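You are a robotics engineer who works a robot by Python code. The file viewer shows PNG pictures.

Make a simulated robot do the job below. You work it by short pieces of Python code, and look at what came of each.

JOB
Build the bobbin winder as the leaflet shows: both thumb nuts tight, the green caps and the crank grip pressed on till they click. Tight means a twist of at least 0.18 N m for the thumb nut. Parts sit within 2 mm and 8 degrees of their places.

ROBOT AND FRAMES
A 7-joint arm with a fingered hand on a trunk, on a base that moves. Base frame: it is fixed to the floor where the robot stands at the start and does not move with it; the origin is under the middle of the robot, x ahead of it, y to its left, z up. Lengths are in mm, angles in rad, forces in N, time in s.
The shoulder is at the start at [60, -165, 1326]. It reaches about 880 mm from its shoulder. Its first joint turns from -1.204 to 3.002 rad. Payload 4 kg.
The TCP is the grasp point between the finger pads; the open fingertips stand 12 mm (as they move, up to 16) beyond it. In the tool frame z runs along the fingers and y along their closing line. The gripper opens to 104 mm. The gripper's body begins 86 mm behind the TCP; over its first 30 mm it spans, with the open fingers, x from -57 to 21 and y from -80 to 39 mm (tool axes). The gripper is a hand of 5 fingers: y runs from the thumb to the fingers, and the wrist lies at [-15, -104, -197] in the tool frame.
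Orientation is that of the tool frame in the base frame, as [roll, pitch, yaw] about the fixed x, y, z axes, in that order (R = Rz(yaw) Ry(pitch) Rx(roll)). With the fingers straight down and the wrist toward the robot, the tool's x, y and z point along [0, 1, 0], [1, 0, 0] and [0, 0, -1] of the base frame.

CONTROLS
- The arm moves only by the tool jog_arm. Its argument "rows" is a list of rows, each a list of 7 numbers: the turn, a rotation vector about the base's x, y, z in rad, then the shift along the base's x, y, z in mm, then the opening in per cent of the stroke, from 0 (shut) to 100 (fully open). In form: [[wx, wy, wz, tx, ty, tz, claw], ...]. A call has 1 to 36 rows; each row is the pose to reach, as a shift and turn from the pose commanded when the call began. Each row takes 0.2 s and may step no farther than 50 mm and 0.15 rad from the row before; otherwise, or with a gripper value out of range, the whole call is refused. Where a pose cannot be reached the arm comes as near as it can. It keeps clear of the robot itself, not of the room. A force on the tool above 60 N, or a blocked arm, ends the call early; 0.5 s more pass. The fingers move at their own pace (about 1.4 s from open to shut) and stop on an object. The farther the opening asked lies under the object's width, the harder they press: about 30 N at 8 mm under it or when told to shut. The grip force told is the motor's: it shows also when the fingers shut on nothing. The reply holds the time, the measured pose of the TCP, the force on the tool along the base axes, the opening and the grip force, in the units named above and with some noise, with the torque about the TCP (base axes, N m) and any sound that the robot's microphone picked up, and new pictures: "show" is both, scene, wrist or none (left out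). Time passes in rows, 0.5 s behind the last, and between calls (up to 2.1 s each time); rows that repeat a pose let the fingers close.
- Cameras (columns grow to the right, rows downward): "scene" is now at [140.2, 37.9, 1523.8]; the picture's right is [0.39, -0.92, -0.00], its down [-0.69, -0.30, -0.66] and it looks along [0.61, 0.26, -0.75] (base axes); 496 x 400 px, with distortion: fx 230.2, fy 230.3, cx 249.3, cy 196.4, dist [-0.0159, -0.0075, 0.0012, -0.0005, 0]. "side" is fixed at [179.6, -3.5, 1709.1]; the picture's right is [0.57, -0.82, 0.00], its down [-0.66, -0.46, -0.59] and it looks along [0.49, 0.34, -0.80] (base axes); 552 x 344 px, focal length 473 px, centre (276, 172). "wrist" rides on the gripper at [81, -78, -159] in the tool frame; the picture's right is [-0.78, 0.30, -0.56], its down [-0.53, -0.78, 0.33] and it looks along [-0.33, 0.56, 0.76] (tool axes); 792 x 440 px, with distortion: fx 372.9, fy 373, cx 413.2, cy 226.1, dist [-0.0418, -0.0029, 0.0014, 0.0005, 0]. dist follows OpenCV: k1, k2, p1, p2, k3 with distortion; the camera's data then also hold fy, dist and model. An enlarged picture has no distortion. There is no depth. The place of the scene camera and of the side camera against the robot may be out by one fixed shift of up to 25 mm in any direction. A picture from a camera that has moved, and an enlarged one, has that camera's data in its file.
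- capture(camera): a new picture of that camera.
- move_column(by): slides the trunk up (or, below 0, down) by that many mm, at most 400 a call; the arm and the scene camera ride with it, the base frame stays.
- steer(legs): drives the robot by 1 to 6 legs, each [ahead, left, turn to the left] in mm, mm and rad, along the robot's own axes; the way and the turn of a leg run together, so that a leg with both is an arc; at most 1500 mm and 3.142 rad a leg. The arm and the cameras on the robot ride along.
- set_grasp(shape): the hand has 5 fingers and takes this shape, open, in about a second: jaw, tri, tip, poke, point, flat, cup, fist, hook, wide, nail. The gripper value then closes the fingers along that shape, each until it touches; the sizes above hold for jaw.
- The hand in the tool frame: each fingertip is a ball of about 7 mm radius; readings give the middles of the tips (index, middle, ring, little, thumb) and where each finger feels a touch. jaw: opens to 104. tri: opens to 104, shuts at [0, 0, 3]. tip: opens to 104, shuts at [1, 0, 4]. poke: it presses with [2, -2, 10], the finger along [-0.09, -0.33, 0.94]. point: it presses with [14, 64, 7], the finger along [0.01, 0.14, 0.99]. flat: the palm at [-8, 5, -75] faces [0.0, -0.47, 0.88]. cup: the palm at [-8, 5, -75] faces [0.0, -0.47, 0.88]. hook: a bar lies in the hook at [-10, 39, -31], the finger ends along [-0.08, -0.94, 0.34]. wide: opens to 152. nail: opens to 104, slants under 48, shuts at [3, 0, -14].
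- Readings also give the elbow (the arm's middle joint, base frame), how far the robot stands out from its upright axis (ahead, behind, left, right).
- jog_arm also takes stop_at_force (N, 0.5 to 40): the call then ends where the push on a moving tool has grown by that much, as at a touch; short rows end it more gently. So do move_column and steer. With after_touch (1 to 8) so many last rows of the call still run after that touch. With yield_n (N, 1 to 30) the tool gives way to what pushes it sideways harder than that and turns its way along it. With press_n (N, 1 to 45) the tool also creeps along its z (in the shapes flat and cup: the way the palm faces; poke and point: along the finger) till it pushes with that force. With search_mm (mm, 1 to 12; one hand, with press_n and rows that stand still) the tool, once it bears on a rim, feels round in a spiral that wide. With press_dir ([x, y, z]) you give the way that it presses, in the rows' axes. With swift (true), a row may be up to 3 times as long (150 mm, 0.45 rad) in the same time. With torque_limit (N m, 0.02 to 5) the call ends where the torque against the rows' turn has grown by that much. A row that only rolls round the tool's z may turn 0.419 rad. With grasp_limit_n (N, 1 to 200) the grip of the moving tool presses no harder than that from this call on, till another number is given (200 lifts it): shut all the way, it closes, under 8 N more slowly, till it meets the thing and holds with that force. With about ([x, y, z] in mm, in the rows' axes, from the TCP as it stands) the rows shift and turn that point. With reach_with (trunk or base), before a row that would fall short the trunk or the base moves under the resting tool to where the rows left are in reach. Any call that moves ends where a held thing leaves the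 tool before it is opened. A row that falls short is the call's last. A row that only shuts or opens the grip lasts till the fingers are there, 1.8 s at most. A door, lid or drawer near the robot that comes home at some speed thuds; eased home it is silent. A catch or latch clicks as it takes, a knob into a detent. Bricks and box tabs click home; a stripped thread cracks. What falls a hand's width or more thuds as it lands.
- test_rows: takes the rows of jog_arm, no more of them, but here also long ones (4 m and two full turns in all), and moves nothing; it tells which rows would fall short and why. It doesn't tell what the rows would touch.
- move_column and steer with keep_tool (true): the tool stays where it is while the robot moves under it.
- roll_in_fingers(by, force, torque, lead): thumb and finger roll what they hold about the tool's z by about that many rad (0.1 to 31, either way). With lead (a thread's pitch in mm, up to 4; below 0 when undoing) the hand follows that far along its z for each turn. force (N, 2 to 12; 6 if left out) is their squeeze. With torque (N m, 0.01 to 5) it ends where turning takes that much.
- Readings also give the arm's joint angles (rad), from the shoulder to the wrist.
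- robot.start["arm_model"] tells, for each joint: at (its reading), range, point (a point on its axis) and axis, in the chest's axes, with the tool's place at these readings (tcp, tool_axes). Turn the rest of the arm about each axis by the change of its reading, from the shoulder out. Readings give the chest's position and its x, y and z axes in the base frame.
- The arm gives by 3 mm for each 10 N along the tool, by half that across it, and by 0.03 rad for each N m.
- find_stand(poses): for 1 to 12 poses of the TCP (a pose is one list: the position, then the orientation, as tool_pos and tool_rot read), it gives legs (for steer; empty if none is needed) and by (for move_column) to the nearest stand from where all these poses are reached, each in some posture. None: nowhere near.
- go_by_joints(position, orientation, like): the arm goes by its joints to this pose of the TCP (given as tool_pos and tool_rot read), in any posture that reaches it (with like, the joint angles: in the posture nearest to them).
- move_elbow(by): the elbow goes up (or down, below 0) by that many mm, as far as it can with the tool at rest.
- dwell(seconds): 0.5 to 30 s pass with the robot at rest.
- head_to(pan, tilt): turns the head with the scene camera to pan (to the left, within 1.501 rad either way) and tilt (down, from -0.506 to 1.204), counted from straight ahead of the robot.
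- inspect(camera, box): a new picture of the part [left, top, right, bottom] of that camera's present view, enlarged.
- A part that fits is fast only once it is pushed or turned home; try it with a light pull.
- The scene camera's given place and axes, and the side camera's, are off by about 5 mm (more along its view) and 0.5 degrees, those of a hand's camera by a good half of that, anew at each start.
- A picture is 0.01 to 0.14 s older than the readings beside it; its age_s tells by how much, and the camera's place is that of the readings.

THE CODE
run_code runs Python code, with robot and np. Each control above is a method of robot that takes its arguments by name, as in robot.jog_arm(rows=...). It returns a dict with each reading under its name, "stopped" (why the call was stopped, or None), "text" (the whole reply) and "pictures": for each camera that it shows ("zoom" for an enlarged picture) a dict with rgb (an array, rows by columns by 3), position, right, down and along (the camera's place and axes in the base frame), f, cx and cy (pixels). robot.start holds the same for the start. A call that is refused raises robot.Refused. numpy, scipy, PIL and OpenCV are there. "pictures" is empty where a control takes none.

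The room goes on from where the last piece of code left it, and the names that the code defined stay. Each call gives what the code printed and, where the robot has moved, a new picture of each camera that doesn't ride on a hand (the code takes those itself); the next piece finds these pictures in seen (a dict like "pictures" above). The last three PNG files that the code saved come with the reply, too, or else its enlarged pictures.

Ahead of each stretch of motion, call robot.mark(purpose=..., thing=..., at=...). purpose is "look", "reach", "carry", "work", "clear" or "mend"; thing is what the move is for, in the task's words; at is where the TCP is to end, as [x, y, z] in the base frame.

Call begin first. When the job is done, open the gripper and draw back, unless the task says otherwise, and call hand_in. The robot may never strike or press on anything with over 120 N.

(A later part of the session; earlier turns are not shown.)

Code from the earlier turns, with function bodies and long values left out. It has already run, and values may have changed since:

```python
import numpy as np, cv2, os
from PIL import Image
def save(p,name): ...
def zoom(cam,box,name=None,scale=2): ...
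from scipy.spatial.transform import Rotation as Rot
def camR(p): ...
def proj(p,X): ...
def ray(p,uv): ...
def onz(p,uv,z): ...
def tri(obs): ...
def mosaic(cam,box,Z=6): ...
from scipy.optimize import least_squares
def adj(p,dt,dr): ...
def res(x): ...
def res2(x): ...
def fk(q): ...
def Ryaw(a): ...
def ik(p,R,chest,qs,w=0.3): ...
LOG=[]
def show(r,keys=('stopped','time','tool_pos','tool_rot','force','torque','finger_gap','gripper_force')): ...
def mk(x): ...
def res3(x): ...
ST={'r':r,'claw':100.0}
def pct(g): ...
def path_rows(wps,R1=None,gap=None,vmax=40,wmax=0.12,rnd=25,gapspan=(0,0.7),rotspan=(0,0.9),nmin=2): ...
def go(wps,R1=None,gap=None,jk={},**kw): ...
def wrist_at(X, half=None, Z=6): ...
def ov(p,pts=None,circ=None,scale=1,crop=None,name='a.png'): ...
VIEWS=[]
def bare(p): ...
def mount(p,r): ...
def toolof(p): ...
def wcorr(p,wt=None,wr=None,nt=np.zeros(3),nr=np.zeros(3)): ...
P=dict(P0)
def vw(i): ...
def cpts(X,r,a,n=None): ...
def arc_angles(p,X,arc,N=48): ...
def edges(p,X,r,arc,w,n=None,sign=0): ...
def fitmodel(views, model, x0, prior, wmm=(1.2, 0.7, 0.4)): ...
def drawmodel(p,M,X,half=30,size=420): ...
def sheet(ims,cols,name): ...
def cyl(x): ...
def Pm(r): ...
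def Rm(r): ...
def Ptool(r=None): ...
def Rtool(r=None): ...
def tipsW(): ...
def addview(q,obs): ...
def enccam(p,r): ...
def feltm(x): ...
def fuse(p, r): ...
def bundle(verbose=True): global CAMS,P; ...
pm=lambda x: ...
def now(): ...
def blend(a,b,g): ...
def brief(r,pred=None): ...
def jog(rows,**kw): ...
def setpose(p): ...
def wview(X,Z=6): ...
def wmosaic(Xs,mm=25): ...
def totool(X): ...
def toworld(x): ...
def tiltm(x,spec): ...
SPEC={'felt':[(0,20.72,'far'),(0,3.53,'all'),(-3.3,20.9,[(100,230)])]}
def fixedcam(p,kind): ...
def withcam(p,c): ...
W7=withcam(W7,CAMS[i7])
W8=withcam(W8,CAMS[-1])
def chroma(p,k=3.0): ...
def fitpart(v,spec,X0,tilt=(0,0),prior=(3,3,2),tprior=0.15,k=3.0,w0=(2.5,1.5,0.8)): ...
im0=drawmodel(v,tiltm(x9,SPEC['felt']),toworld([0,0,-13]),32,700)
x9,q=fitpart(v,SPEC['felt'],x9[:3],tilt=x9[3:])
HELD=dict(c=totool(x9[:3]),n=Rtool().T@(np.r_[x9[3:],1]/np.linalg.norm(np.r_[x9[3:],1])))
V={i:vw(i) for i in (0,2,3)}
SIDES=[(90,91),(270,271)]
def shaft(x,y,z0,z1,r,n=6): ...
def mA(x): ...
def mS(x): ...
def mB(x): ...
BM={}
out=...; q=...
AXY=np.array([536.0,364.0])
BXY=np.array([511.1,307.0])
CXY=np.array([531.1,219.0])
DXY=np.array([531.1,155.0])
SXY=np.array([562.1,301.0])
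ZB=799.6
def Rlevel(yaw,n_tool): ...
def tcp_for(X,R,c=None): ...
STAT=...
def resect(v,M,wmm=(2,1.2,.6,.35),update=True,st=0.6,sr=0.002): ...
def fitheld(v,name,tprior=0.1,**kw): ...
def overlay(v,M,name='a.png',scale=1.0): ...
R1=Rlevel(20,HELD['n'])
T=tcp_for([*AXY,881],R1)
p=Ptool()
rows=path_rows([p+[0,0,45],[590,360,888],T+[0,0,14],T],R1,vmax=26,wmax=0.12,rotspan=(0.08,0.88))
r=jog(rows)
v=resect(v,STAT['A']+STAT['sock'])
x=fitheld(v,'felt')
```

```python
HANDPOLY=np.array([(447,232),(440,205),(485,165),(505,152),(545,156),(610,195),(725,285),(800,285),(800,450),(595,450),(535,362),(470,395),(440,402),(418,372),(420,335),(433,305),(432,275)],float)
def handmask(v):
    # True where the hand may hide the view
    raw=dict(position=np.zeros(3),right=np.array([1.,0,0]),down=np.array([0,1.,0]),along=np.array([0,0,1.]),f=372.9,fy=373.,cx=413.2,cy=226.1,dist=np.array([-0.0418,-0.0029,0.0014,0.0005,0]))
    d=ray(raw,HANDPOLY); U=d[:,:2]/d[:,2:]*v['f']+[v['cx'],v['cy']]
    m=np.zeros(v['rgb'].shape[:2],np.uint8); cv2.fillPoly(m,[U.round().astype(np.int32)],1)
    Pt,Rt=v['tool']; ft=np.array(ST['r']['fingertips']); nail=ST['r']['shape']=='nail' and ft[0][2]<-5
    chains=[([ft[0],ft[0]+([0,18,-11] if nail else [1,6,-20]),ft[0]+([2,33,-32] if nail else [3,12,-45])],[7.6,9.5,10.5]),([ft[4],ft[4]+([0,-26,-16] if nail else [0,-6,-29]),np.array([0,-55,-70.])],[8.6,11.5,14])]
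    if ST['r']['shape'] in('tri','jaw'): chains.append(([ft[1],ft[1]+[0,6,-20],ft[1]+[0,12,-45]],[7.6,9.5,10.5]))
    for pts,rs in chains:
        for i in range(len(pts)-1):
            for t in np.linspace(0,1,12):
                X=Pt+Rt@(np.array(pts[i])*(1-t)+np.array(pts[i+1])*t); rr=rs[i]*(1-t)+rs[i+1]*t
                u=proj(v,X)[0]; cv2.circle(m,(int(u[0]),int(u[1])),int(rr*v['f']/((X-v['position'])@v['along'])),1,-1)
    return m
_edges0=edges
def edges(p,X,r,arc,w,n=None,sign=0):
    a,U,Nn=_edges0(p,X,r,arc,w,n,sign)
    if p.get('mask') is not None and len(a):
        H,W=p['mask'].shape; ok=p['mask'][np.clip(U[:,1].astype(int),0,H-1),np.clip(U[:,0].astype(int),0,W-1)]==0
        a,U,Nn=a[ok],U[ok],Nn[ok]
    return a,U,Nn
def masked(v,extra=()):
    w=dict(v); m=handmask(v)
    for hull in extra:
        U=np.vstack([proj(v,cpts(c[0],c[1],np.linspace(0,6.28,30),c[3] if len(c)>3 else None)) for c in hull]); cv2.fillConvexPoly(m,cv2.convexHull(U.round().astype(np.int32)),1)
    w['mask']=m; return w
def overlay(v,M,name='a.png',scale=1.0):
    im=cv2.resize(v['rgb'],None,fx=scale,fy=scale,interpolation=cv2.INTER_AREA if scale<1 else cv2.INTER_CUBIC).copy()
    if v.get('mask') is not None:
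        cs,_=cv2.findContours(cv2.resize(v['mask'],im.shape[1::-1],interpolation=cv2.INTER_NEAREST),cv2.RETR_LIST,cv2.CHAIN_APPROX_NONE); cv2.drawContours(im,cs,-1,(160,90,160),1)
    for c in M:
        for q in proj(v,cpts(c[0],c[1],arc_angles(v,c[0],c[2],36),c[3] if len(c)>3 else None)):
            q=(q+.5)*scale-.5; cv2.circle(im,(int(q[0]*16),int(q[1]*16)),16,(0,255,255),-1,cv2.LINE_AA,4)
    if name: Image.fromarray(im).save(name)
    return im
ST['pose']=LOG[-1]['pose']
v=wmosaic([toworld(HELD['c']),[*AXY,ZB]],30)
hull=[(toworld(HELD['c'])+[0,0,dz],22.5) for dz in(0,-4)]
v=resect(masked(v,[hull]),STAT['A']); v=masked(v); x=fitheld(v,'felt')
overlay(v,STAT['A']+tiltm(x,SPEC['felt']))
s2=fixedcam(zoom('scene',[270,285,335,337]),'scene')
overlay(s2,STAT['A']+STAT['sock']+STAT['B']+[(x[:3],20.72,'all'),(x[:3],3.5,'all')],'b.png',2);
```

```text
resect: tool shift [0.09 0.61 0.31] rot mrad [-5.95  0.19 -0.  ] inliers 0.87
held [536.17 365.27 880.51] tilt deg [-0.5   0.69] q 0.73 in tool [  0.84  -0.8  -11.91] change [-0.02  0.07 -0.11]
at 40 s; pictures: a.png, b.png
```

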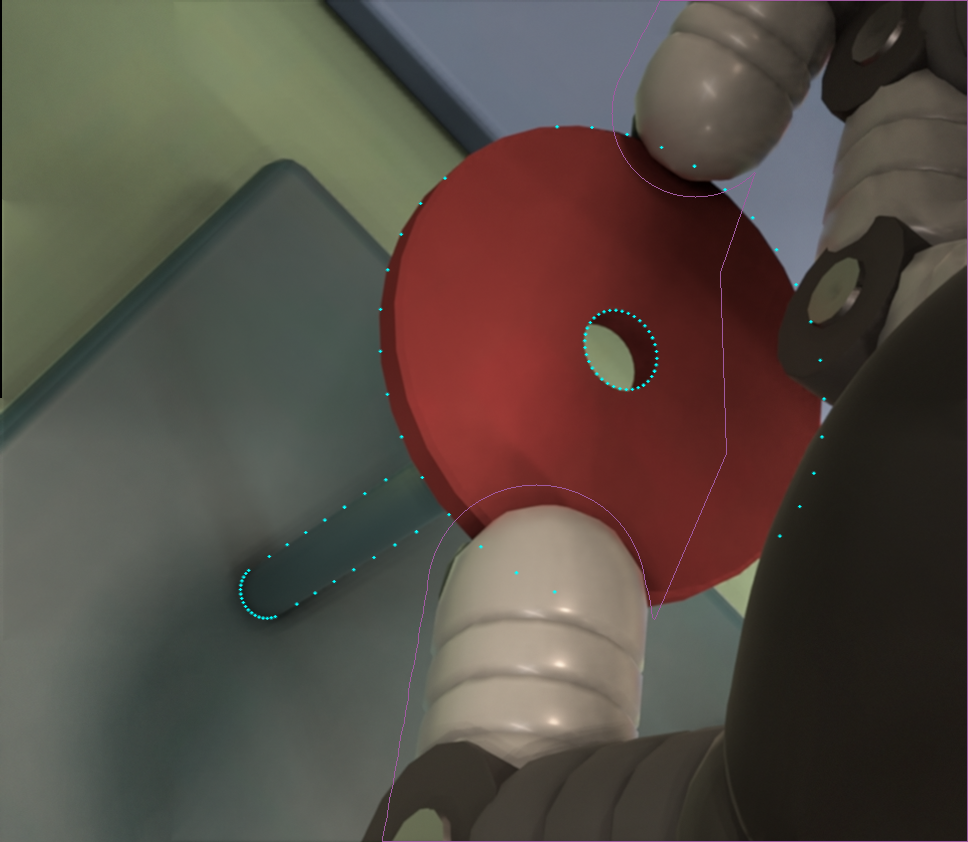

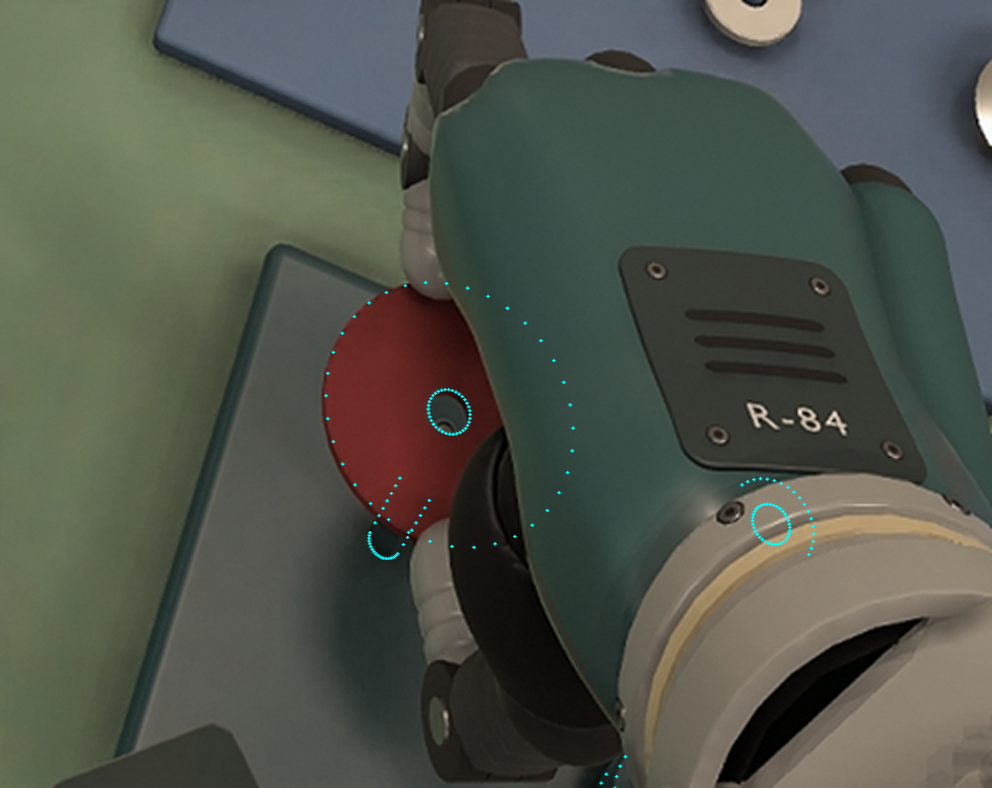

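```python
def down(dxy,dz,step=3.0,lead=3.0,force=2.5,R1=None,claw=None,**kw):
    # lateral correction during the first `lead` mm, then straight down
    n=max(2,int(np.ceil(abs(dz)/step))); cl=ST['claw'] if claw is None else claw
    rv=np.zeros(3) if R1 is None else Rot.from_matrix(R1@Rtool().T).as_rotvec()
    rows=[]
    for i in range(1,n+1):
        z=dz*i/n; u=min(1,abs(z)/lead) if lead>0 else 1
        rows.append([*(rv*u),dxy[0]*u,dxy[1]*u,z,cl])
    if force: kw['stop_at_force']=force
    return jog(rows,**kw)
r=down([-0.15,-1.0],-13,step=2.2,lead=2.2)
v=wmosaic([toworld(HELD['c']),[*AXY,ZB]],30)
hull=[(toworld(HELD['c'])+[0,0,dz],22.5) for dz in(0,-4)]
v=resect(masked(v,[hull]),STAT['A']); v=masked(v); x=fitheld(v,'felt')
overlay(v,STAT['A']+tiltm(x,SPEC['felt'])+[([*AXY,870.7],1.4,'all')]);
```

```text
t=41.7 P=[537.58 364.38 855.83] dev=[ 0.09 -1.56  0.31] yaw=19.80 tilt=[2.29 6.92] F=[-0.9, -0.1, -0.3] T=[-0.02, 0.0, -0.03] gap=33.3 gf=2.8 tips=[2.1, 22.7, -13.4],[2.7, -24.7, -15.3] q=[ 0.03  0.62 -0.93  2.14 -0.06 -1.03  0.84] cz=1326.7
   >> touch: [[-2.7, 19.3, -7.5], -, -, -, [1.4, -20.3, -10.0]]
resect: tool shift [ 0.33 -0.04  0.85] rot mrad [-1.39  0.13  0.  ] inliers 0.91
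held [536.26 363.46 868.66] tilt deg [-0.02  0.45] q 0.77 in tool [  0.92  -0.91 -12.06] change [ 0.08 -0.11 -0.15]
at 42 s; pictures: scene, side, a.png
```

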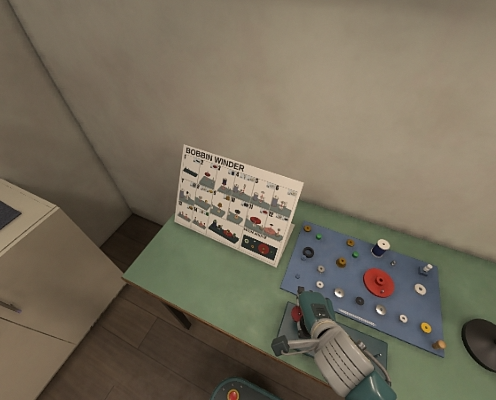

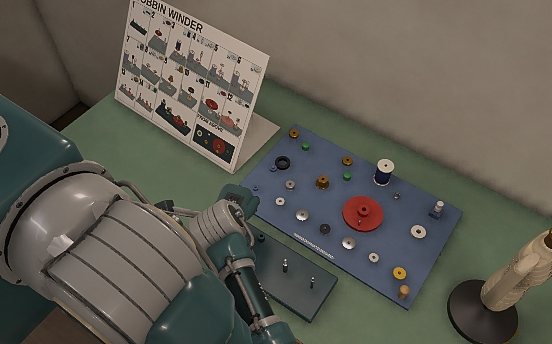

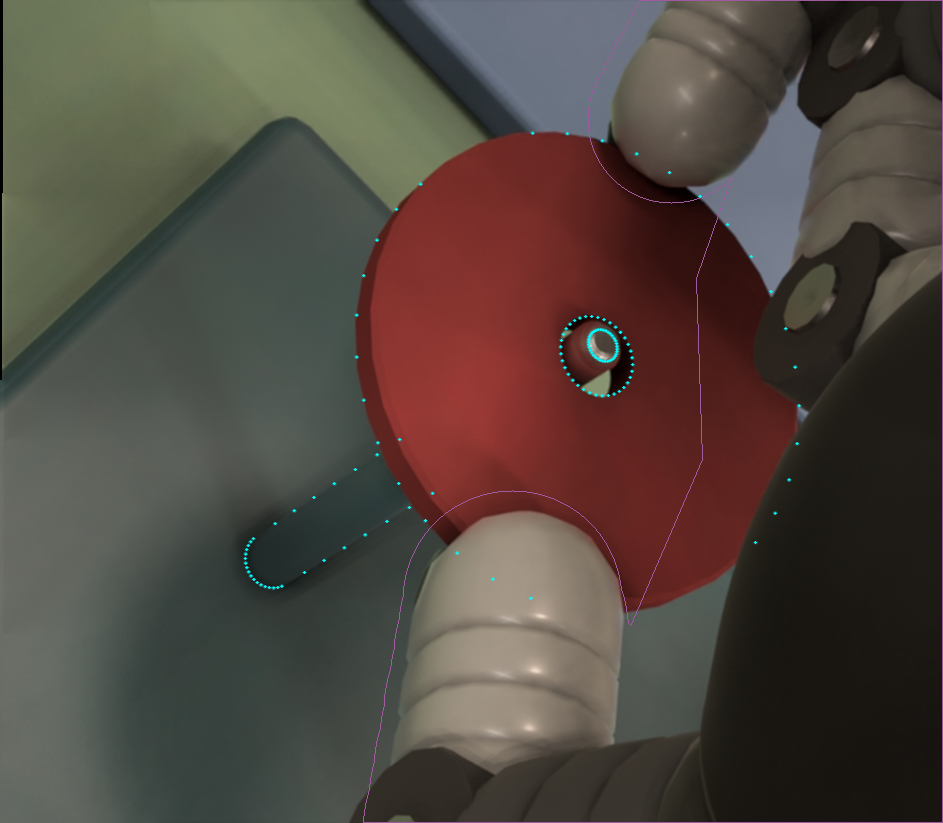

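```python
r=down([-0.25,0.45],-63.5,step=4.0,lead=4,force=3)
v=wmosaic([toworld(HELD['c']),[*AXY,850]],30)
v=masked(v); x=fitheld(v,'felt')
overlay(v,tiltm(x,SPEC['felt'])+[([*AXY,870.7],1.4,'all'),([*AXY,860.3],3,'all')]);
```

```text
t=45.9 P=[537.75 364.31 792.24] dev=[ 0.08 -0.48 -0.95] yaw=19.85 tilt=[2.3  7.02] F=[-0.8, -0.1, 1.4] T=[0.01, 0.04, -0.03] gap=33.3 gf=2.9 tips=[1.5, 23.8, -14.2],[2.7, -24.7, -15.3] q=[-0.    0.59 -0.95  1.95 -0.14 -0.86  0.88] cz=1326.5
   >> touch: [[-3.0, 18.5, -8.0], -, -, -, [1.3, -21.0, -9.5]]
   >> stopped in row 16: the force on the tool changed by as much as was asked; the commanded pose now lies on the row's line, as far along as the tool got
held [536.02 363.61 804.63] tilt deg [0.19 0.52] q 0.8 in tool [  1.2   -0.86 -12.44] change [ 0.28  0.04 -0.38]
at 46 s; pictures: scene, side, a.png
```

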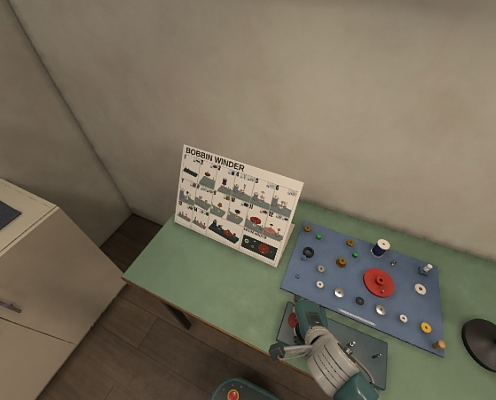

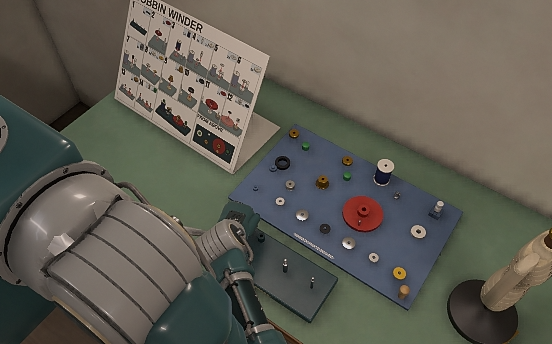

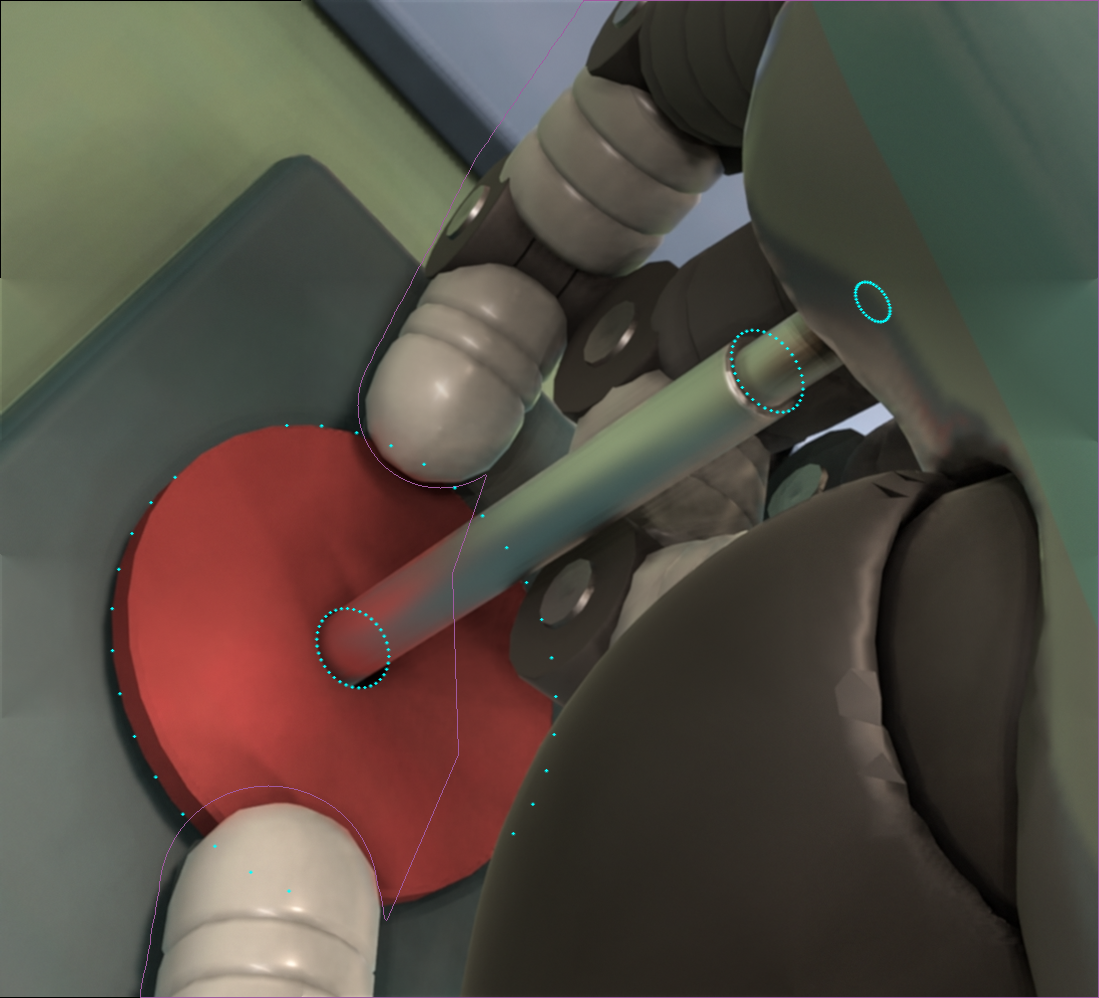

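```python
robot.mark(purpose='clear',thing='red felt disc',at=[538,364,885])
r=jog([[0,0,0,0,0,0.5,pct(47)]])
robot.mark(purpose='reach',thing='spool of thread',at=[857,162,838])
p=Ptool(); S=P['spool']
r=go([p+[0,0,112],[800,200,905],[S[0],S[1],885]],Ryaw(5),vmax=42,rnd=22,rotspan=(0.2,0.9))
r=robot.set_grasp(shape='tri'); ST['claw']=100.; brief(r,ST['pose']); print(r['fingertips'])
w=robot.capture(camera='wrist'); save(w['pictures']['wrist'],'c.png')
v=wmosaic([S,S-[0,0,56],P['nut2'],P['cap2']],28); v=masked(v)
overlay(v,[(P[n],2,'all') for n in('spool','nut2','cap2','hub','spring','wheel')]);
```

```text
t=47.4 P=[538.48 364.54 793.65] dev=[1.46 0.46 1.81] yaw=19.82 tilt=[2.3  7.06] F=[2.4, 1.0, 2.7] T=[-0.03, 0.07, -0.01] gap=48.5 gf=0.2 tips=[0.6, 30.7, -12.4],[0.3, -31.6, -14.1] q=[ 0.    0.59 -0.95  1.95 -0.14 -0.86  0.88] cz=1326.5
   >> touch: [-, -, -, -, [-2.7, -26.8, -5.1]]
t=51.3 P=[857.22 162.79 884.92] dev=[-0.55  0.08 -0.15] yaw=4.90 tilt=[0.01 0.11] F=[0.1, 0.6, -0.4] T=[-0.04, -0.02, 0.01] gap=48.6 gf=0.0 tips=[0.6, 30.7, -12.4],[0.6, -31.2, -14.4] q=[ 0.69  0.55 -0.73  1.23  0.6  -0.93  0.36] cz=1326.9
t=52.2 P=[856.97 162.94 884.7 ] dev=[-0.5   0.31 -0.45] yaw=4.82 tilt=[0.03 0.16] F=[0.6, 0.0, 0.4] T=[0.01, -0.01, -0.01] gap=97.2 gf=0.1 tips=[6.8, 58.8, 2.7],[0.3, -57.6, 1.8] q=[ 0.69  0.55 -0.73  1.23  0.59 -0.92  0.37] cz=1326.9
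[[6.8, 58.8, 2.7], [-9.5, 55.3, 3.4], [-25.7, -6.9, -55.2], [-36.1, -8.2, -62.0], [0.3, -57.6, 1.8]]
at 57 s; pictures: scene, side, c.png, a.png
```

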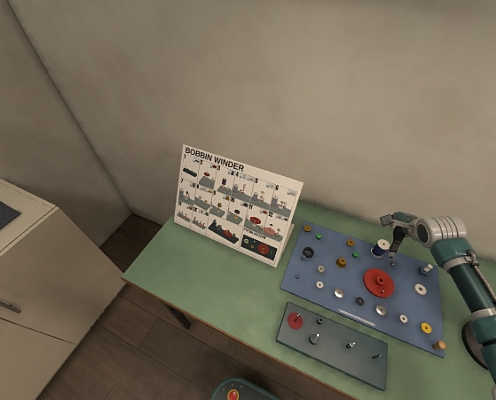

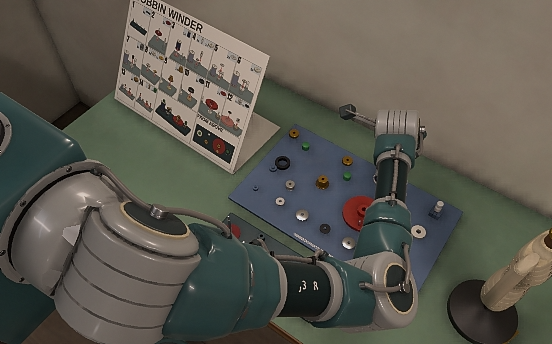

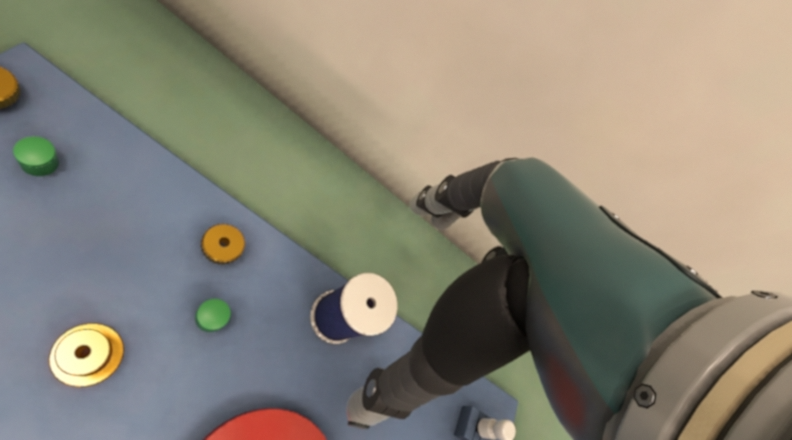

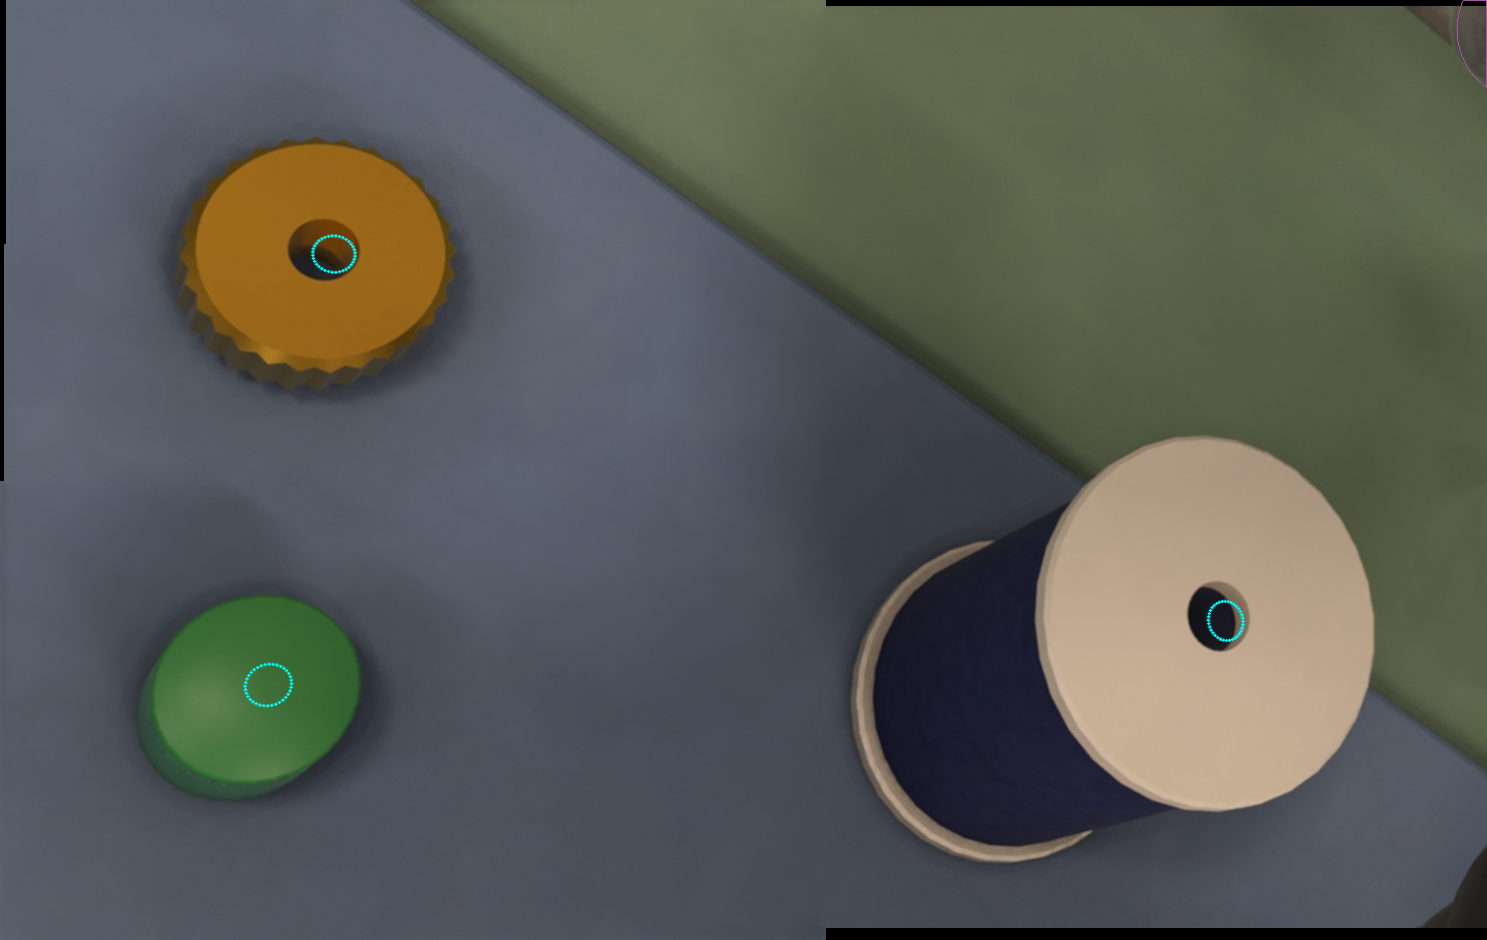

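```python
now()
W9=masked(wmosaic([S,S-[0,0,56],P['nut2'],P['cap1'],P['hub'],P['guide']],24)); print(W9['rgb'].shape)
obs={}
for n,rh in (('spool',3.3),('nut2',3.3),('hub',3.3)):
    x,q=fitmodel([W9],lambda x:[([x[0],x[1],P[n][2]],x[2],'all')],[*P[n][:2],rh],[2,2,.3],wmm=(2,1,.5,.3)); print(n,x,q,P[n])
    obs[n]=(*proj(W9,[x[0],x[1],P[n][2]])[0],0.8)
addview(W9,obs); bundle(verbose=['A','spool','nut2','hub','guide','cap1','cap2']); i9=len(VIEWS)-1
ST['pose']=CAMS[i9]['tool']; W9=withcam(W9,CAMS[i9])
def mSp(x): return [([x[0],x[1],x[2]],3.3,'all'),([x[0],x[1],x[2]-.5],x[3],'far'),([x[0],x[1],x[4]],x[3],'near')]+shaft(x[0],x[1],x[4]+14,x[2]-14,x[5],5)
Vs=[W9,vw(0),vw(2),vw(3)]
xs,q=fitmodel(Vs,mSp,[*P['spool'],18,790.5,16.5],[1,1,1,1,2,1],wmm=(1.5,1,.6,.4)); print(xs,q)
out=[drawmodel(p,mSp(xs),xs[:3]-[0,0,28],42,480) for p in Vs]
out+=[drawmodel(p,[(P['guide'],6,'all')],P['guide']-[0,0,20],30,480) for p in Vs]
sheet(out,4,'a.png')
```

```text
(2095, 3420, 3)
spool [857.52 163.61   3.55] 1.0 [857.5  162.74 846.74]
nut2 [853.4  255.37   3.36] 1.0 [853.62 254.38 804.06]
hub [766.37 272.76   3.35] 1.0 [766.99 271.61 810.55]
cost 49.7 n 216 wt [ 0.7  -4.96 -7.54] (cam axes [ 2.2   0.97 -8.73] ) +- [0.51 0.49 0.63] wr [-1.65  3.55 -1.72] +- [1.55 1.52 1.35]
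  A [536.11 363.94 870.6 ] +- [0.47 0.44 0.7 ]
  spool [857.64 163.16 846.82] +- [0.61 0.53 0.75]
  hub [766.71 271.86 810.92] +- [0.53 0.46 0.67]
  nut2 [853.5  254.64 804.25] +- [0.58 0.49 0.72]
  cap1 [835.92 362.5  804.21] +- [0.88 0.57 0.91]
  cap2 [814.64 233.22 804.22] +- [0.92 0.6  0.92]
  guide [841.    20.41 834.12] +- [1.14 0.72 1.18]
  view 7 wrist noise [ 0.15 -0.87 -0.13] [-0.53  0.35 -0.95] {}
  view 8 wrist noise [-0.05  0.75  0.1 ] [ 0.28 -0.06  0.28] {}
  view 9 wrist noise [ 0.12 -0.42 -0.12] [-0.2  -0.2  -0.01] {}
[857.62 163.23 846.78  18.96 793.18  17.54] 0.8693586698337292
at 71 s; pictures: a.png
```

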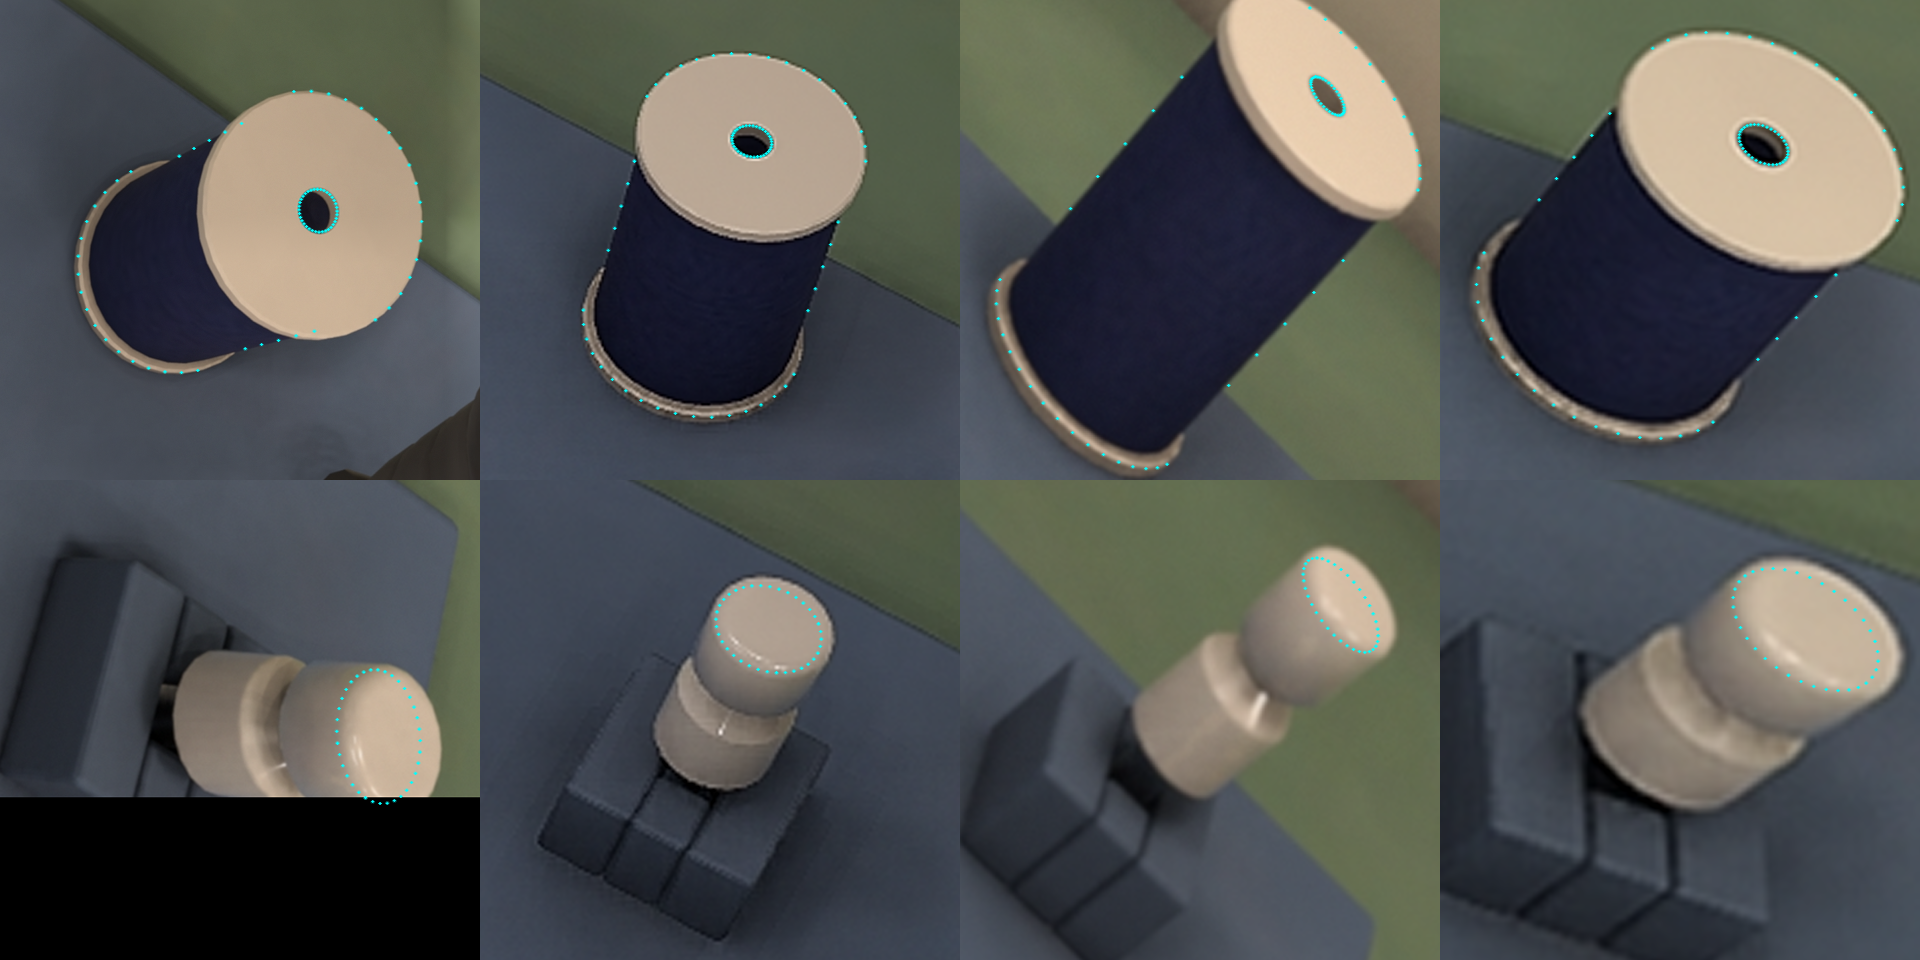

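```python
S=xs[:3].copy()
SPEC['spool']=[(0,3.5,'all'),(-.5,18.96,'far'),(-.0,18.3,[(110,250)]),(-55.6,18.9,[(125,240)])]+[(-z,17.54,SIDES) for z in (20,26,32,38,44)]
R1=Ryaw(5); T=np.array([S[0],S[1],S[2]])-R1@np.array([-1,1,-9.5])
r=go([T],R1,gap=52,vmax=12,gapspan=(0,0.6))
print(r['fingertips'])
v=masked(wmosaic([S,S-[0,0,56]],26))
x,q=fitpart(v,SPEC['spool'],S,tprior=0,k=1); print(x,q,totool(x[:3]))
overlay(v,tiltm(x,SPEC['spool']));
```

```text
t=74.4 P=[856.42 165.19 837.22] dev=[-0.25  2.1  -0.1 ] yaw=5.02 tilt=[0.   0.05] F=[0.4, -0.1, -0.9] T=[0.0, 0.0, 0.0] gap=51.4 gf=0.0 tips=[8.2, 33.4, 4.0],[0.1, -33.1, 2.6] q=[ 0.66  0.5  -0.74  1.11  0.57 -0.81  0.33] cz=1326.9
[[8.2, 33.4, 4.0], [-9.0, 32.3, 4.4], [-25.7, -6.9, -55.2], [-36.1, -8.2, -62.0], [0.1, -33.1, 2.6]]
[857.9  163.83 847.31   0.     0.  ] 0.7446808510638298 [ -1.48   1.36 -10.09]
at 74 s; pictures: scene, side, a.png
```

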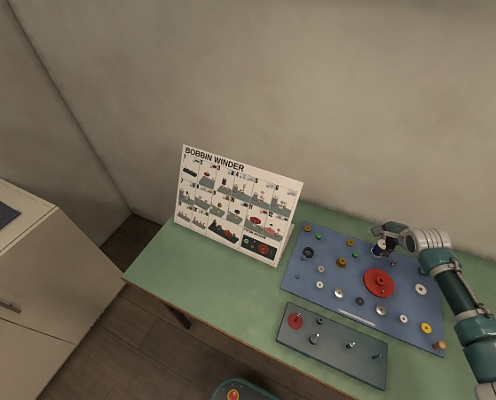

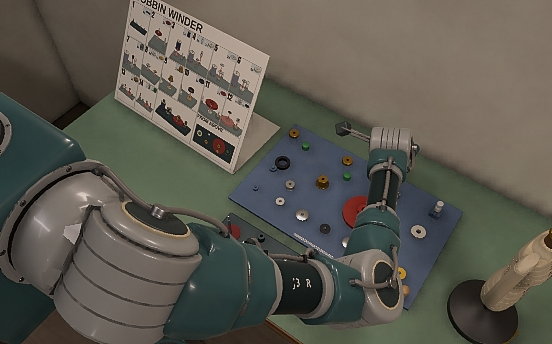

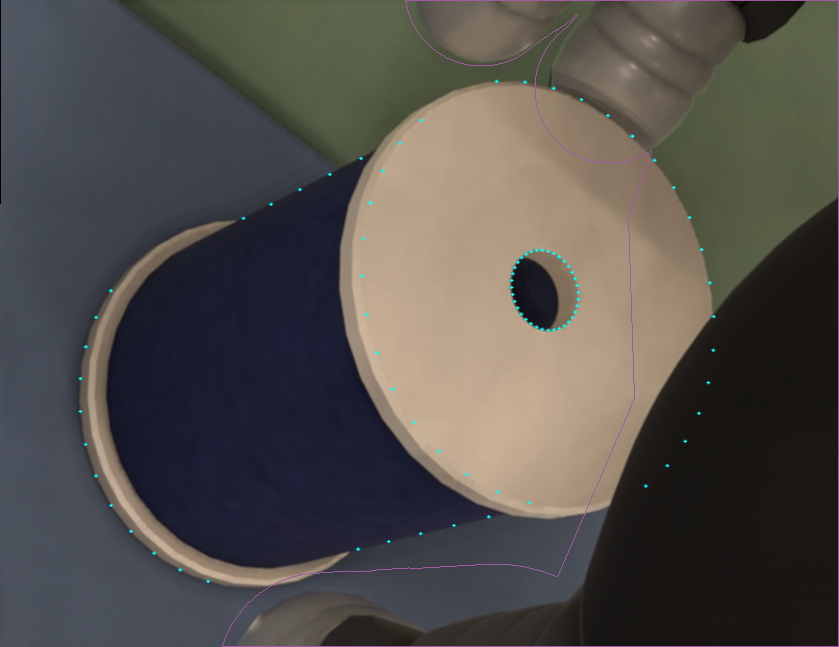

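```python
SPEC['spool']=[(0,3.5,'all'),(-.5,18.96,'far'),(-.6,19.0,[(95,265)]),(-55.6,18.9,[(115,240)])]+[(-z,17.54,SIDES) for z in (20,26,32,38,44)]
d=Rtool()@np.array([-0.8,0.2,0])
r=jog([[0,0,0,*d,pct(44)],[0,0,0,*d,0]],grasp_limit_n=6)
print(r['fingertips'])
HELD=dict(c=totool(x[:3]),n=Rtool().T@np.array([0,0,1.]))
v=masked(wmosaic([S,S-[0,0,56]],28)); x=fitheld(v,'spool',k=1,tprior=0.05)
overlay(v,tiltm(x,SPEC['spool']));
```

```text
t=76.4 P=[856.43 164.02 836.41] dev=[-0.51 -0.79 -1.63] yaw=5.07 tilt=[0.01 0.03] F=[-0.2, -0.8, 0.4] T=[0.0, 0.01, 0.0] gap=28.0 gf=6.2 tips=[8.7, 20.3, 3.8],[-0.1, -22.4, 2.8] q=[ 0.66  0.5  -0.74  1.1   0.58 -0.81  0.33] cz=1326.9
   >> touch: [[5.8, 14.9, 4.2], [-7.2, 16.2, 4.0], -, -, [-1.2, -15.4, 2.9]]
[[8.7, 20.3, 3.8], [-9.5, 21.7, 3.7], [-25.1, -6.6, -59.9], [-35.6, -8.5, -66.0], [-0.1, -22.4, 2.8]]
held [856.92 163.22 847.17] tilt deg [ 0.52 -0.22] q 0.96 in tool [ -0.84   0.42 -10.76] change [-0.52 -1.03  0.15]
at 76 s; pictures: scene, side, a.png
```

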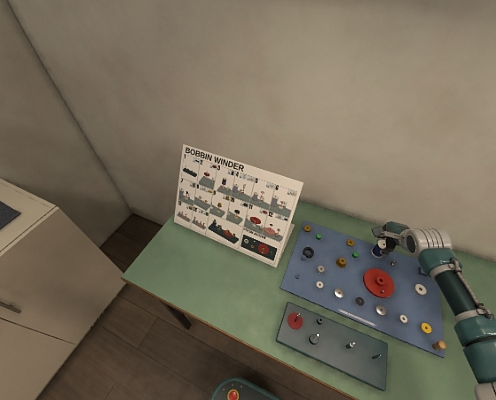

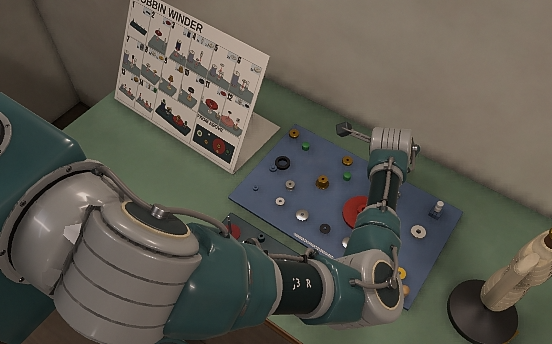

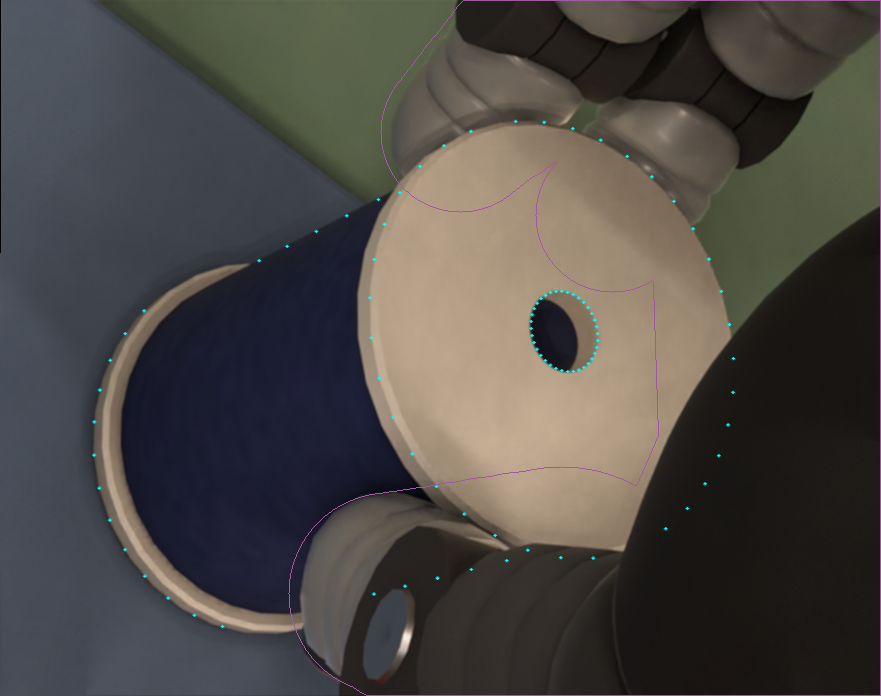

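```python
robot.mark(purpose='carry',thing='spool onto the spool pin',at=[536,364,849])
R1=Rlevel(5,HELD['n']); T=tcp_for([*AXY,932.5],R1); p=Ptool()
r=go([p+[0,0,60],[640,305,938],T+[0,0,16],T],R1,vmax=32)
v=wmosaic([toworld(HELD['c']),[*AXY,ZB],[*AXY,860]],28)
vm=masked(v); x=fitheld(vm,'spool',k=1,tprior=0.05)
def hull_of(x,spec): return [(c[0],c[1]+1,'all',c[3]) for c in tiltm(x,spec)]
MA=shaft(*AXY,812,852,3,9)+[([*AXY,ZB+.6],20.9,[(100,260)])]
v=resect(masked(v,[hull_of(x,SPEC['spool'])]),MA); v=masked(v); x=fitheld(v,'spool',k=1,tprior=0.05)
def bottom(x,h): n=np.r_[x[3:],1]; return x[:3]-h*n/np.linalg.norm(n)
print('bottom',bottom(x,56))
overlay(v,MA+tiltm(x,SPEC['spool']));
```

```text
t=80.9 P=[535.43 364.72 922.37] dev=[-0.36 -0.09  1.26] yaw=4.98 tilt=[ 0.48 -0.28] F=[-0.9, -0.9, -0.5] T=[0.0, 0.02, 0.0] gap=27.7 gf=5.7 tips=[8.7, 20.3, 3.8],[-0.1, -22.4, 2.8] q=[ 0.2   0.5  -1.04  2.3  -0.14 -1.61  1.02] cz=1326.4
   >> touch: [[6.1, 14.7, 3.9], [-7.6, 15.2, 3.9], -, -, [-1.6, -15.6, 3.3]]
held [535.79 363.69 932.77] tilt deg [ 0.21 -0.6 ] q 0.99 in tool [ -1.11   0.35 -10.4 ] change [-0.27 -0.07  0.36]
resect: tool shift [-0.19  0.2  -3.82] rot mrad [-6.05  1.28  0.  ] inliers 0.83
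held [535.63 363.94 928.93] tilt deg [ 0.29 -0.26] q 0.99 in tool [ -1.13   0.37 -10.36] change [-0.02  0.02  0.03]
bottom [535.34 364.2  872.93]
at 81 s; pictures: scene, side, a.png
```

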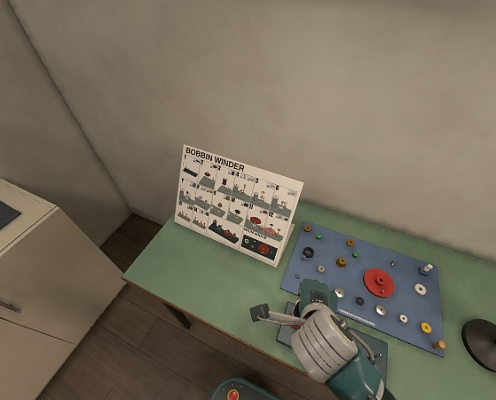

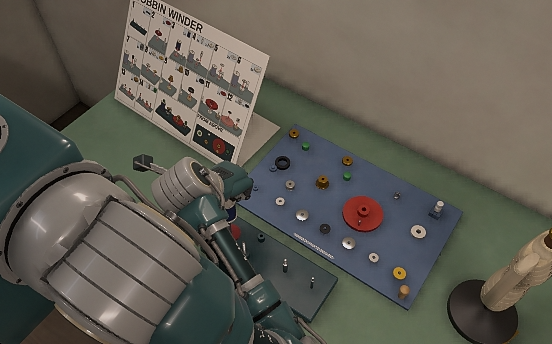

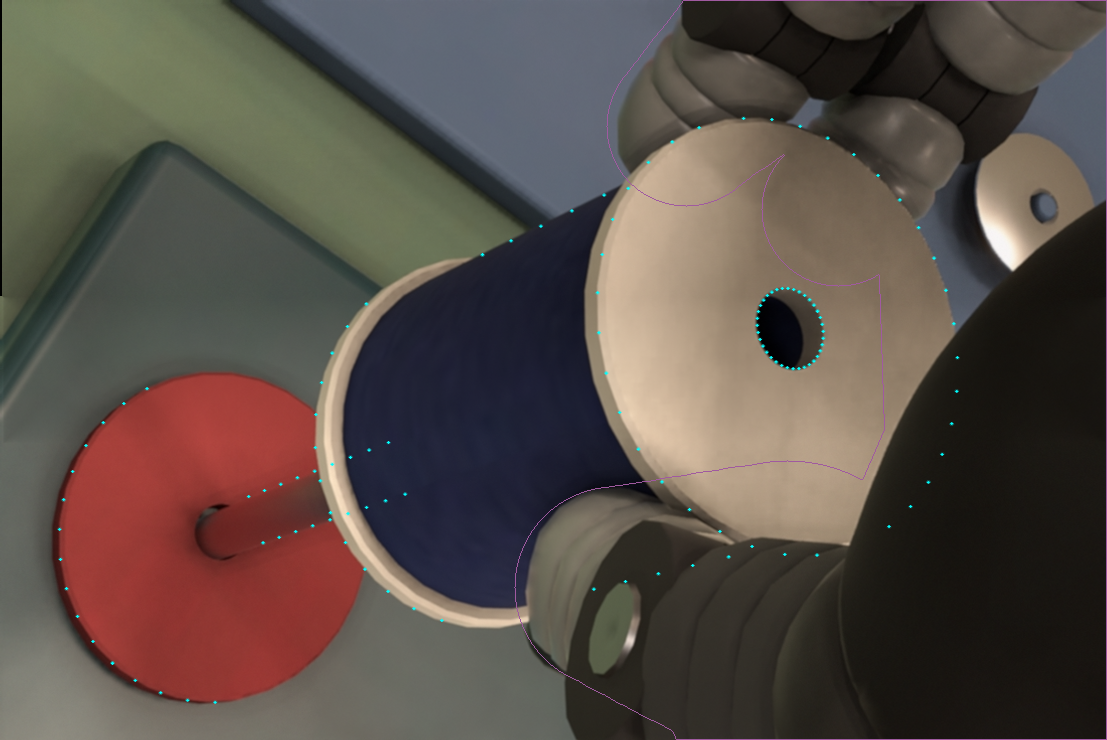

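```python
def resect(v,M,wmm=(2,1.2,.6,.35),update=True,st=0.55,sr=0.0018,k=None):
    Pt,Rt=v['tool']
    def mv(x):
        R=Rot.from_rotvec(x[3:]).as_matrix()
        return [(Pt+x[:3]+R@(np.array(c[0])-Pt),c[1],c[2],R@(np.array(c[3]) if len(c)>3 else np.array([0,0,1.]))) for c in M]
    vc=v if k is None else chroma(v,k); x=np.zeros(6); pr=np.array([st]*3+[sr]*3)
    for wm in wmm:
        E=[edges(vc,c[0],c[1],c[2],max(1.5,wm*v['f']/np.linalg.norm(c[0]-v['position'])),c[3]) for c in mv(x)]
        N=sum(len(e[0]) for e in E); wgt=min(1,np.sqrt(8/max(N,1)))
        def f(x):
            r=np.concatenate([((proj(v,cpts(c[0],c[1],a,c[3]))-U)*Nn).sum(1) for c,(a,U,Nn) in zip(mv(x),E) if len(a)]+[np.zeros(0)])
            sc=max(1.0,wm*2); f.r=r
            return np.r_[wgt*np.sign(r)*sc*np.sqrt(np.log1p((r/sc)**2))/0.8,x/pr]
        x=least_squares(f,x,x_scale=pr).x; f(x)
    R=Rot.from_rotvec(x[3:]).as_matrix(); new=(Pt-R.T@x[:3],R.T@Rt)
    print('resect: tool shift',new[0]-Pt,'rot mrad',-x[3:]*1000,'N',N,'inliers',round(float(np.mean(abs(f.r)<1.5)),2))
    if update: ST['pose']=new
    c=wcorr(v['raw'],nt=new[0]-toolof(v['raw'])[0],nr=Rot.from_matrix(new[1]@toolof(v['raw'])[1].T).as_rotvec())
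    return withcam(v,c)
ST['pose']=LOG[-1]['pose']
v=wmosaic([toworld(HELD['c']),[*AXY,ZB],[*AXY,860]],28)
x=fitheld(masked(v),'spool',k=1,tprior=0.05)
MA=shaft(*AXY,812,852,3,9)+[([*AXY,803.6],20.72,[(30,85),(275,330)]),([*AXY,803.1],20.9,[(95,265)]),([*AXY,803.6],3.53,[(90,270)])]
MD=[(P['d1']-[0,0,.3],3.3,'all')]
v=resect(masked(v,[hull_of(x,SPEC['spool'])]),MA); v=masked(v); x=fitheld(v,'spool',k=1,tprior=0.05)
print('bottom',bottom(x,56))
overlay(v,MA+MD+tiltm(x,SPEC['spool']));
```

```text
held [535.8  363.68 932.74] tilt deg [ 0.21 -0.61] q 0.99 in tool [ -1.13   0.36 -10.36] change [-0. -0. -0.]
resect: tool shift [-0.46 -0.27 -0.16] rot mrad [-0.6   0.78 -0.01] N 71 inliers 0.92
held [535.35 363.41 932.59] tilt deg [ 0.25 -0.58] q 0.99 in tool [ -1.13   0.36 -10.37] change [-0.  0. -0.]
bottom [535.1  363.97 876.59]
at 81 s; pictures: a.png
```

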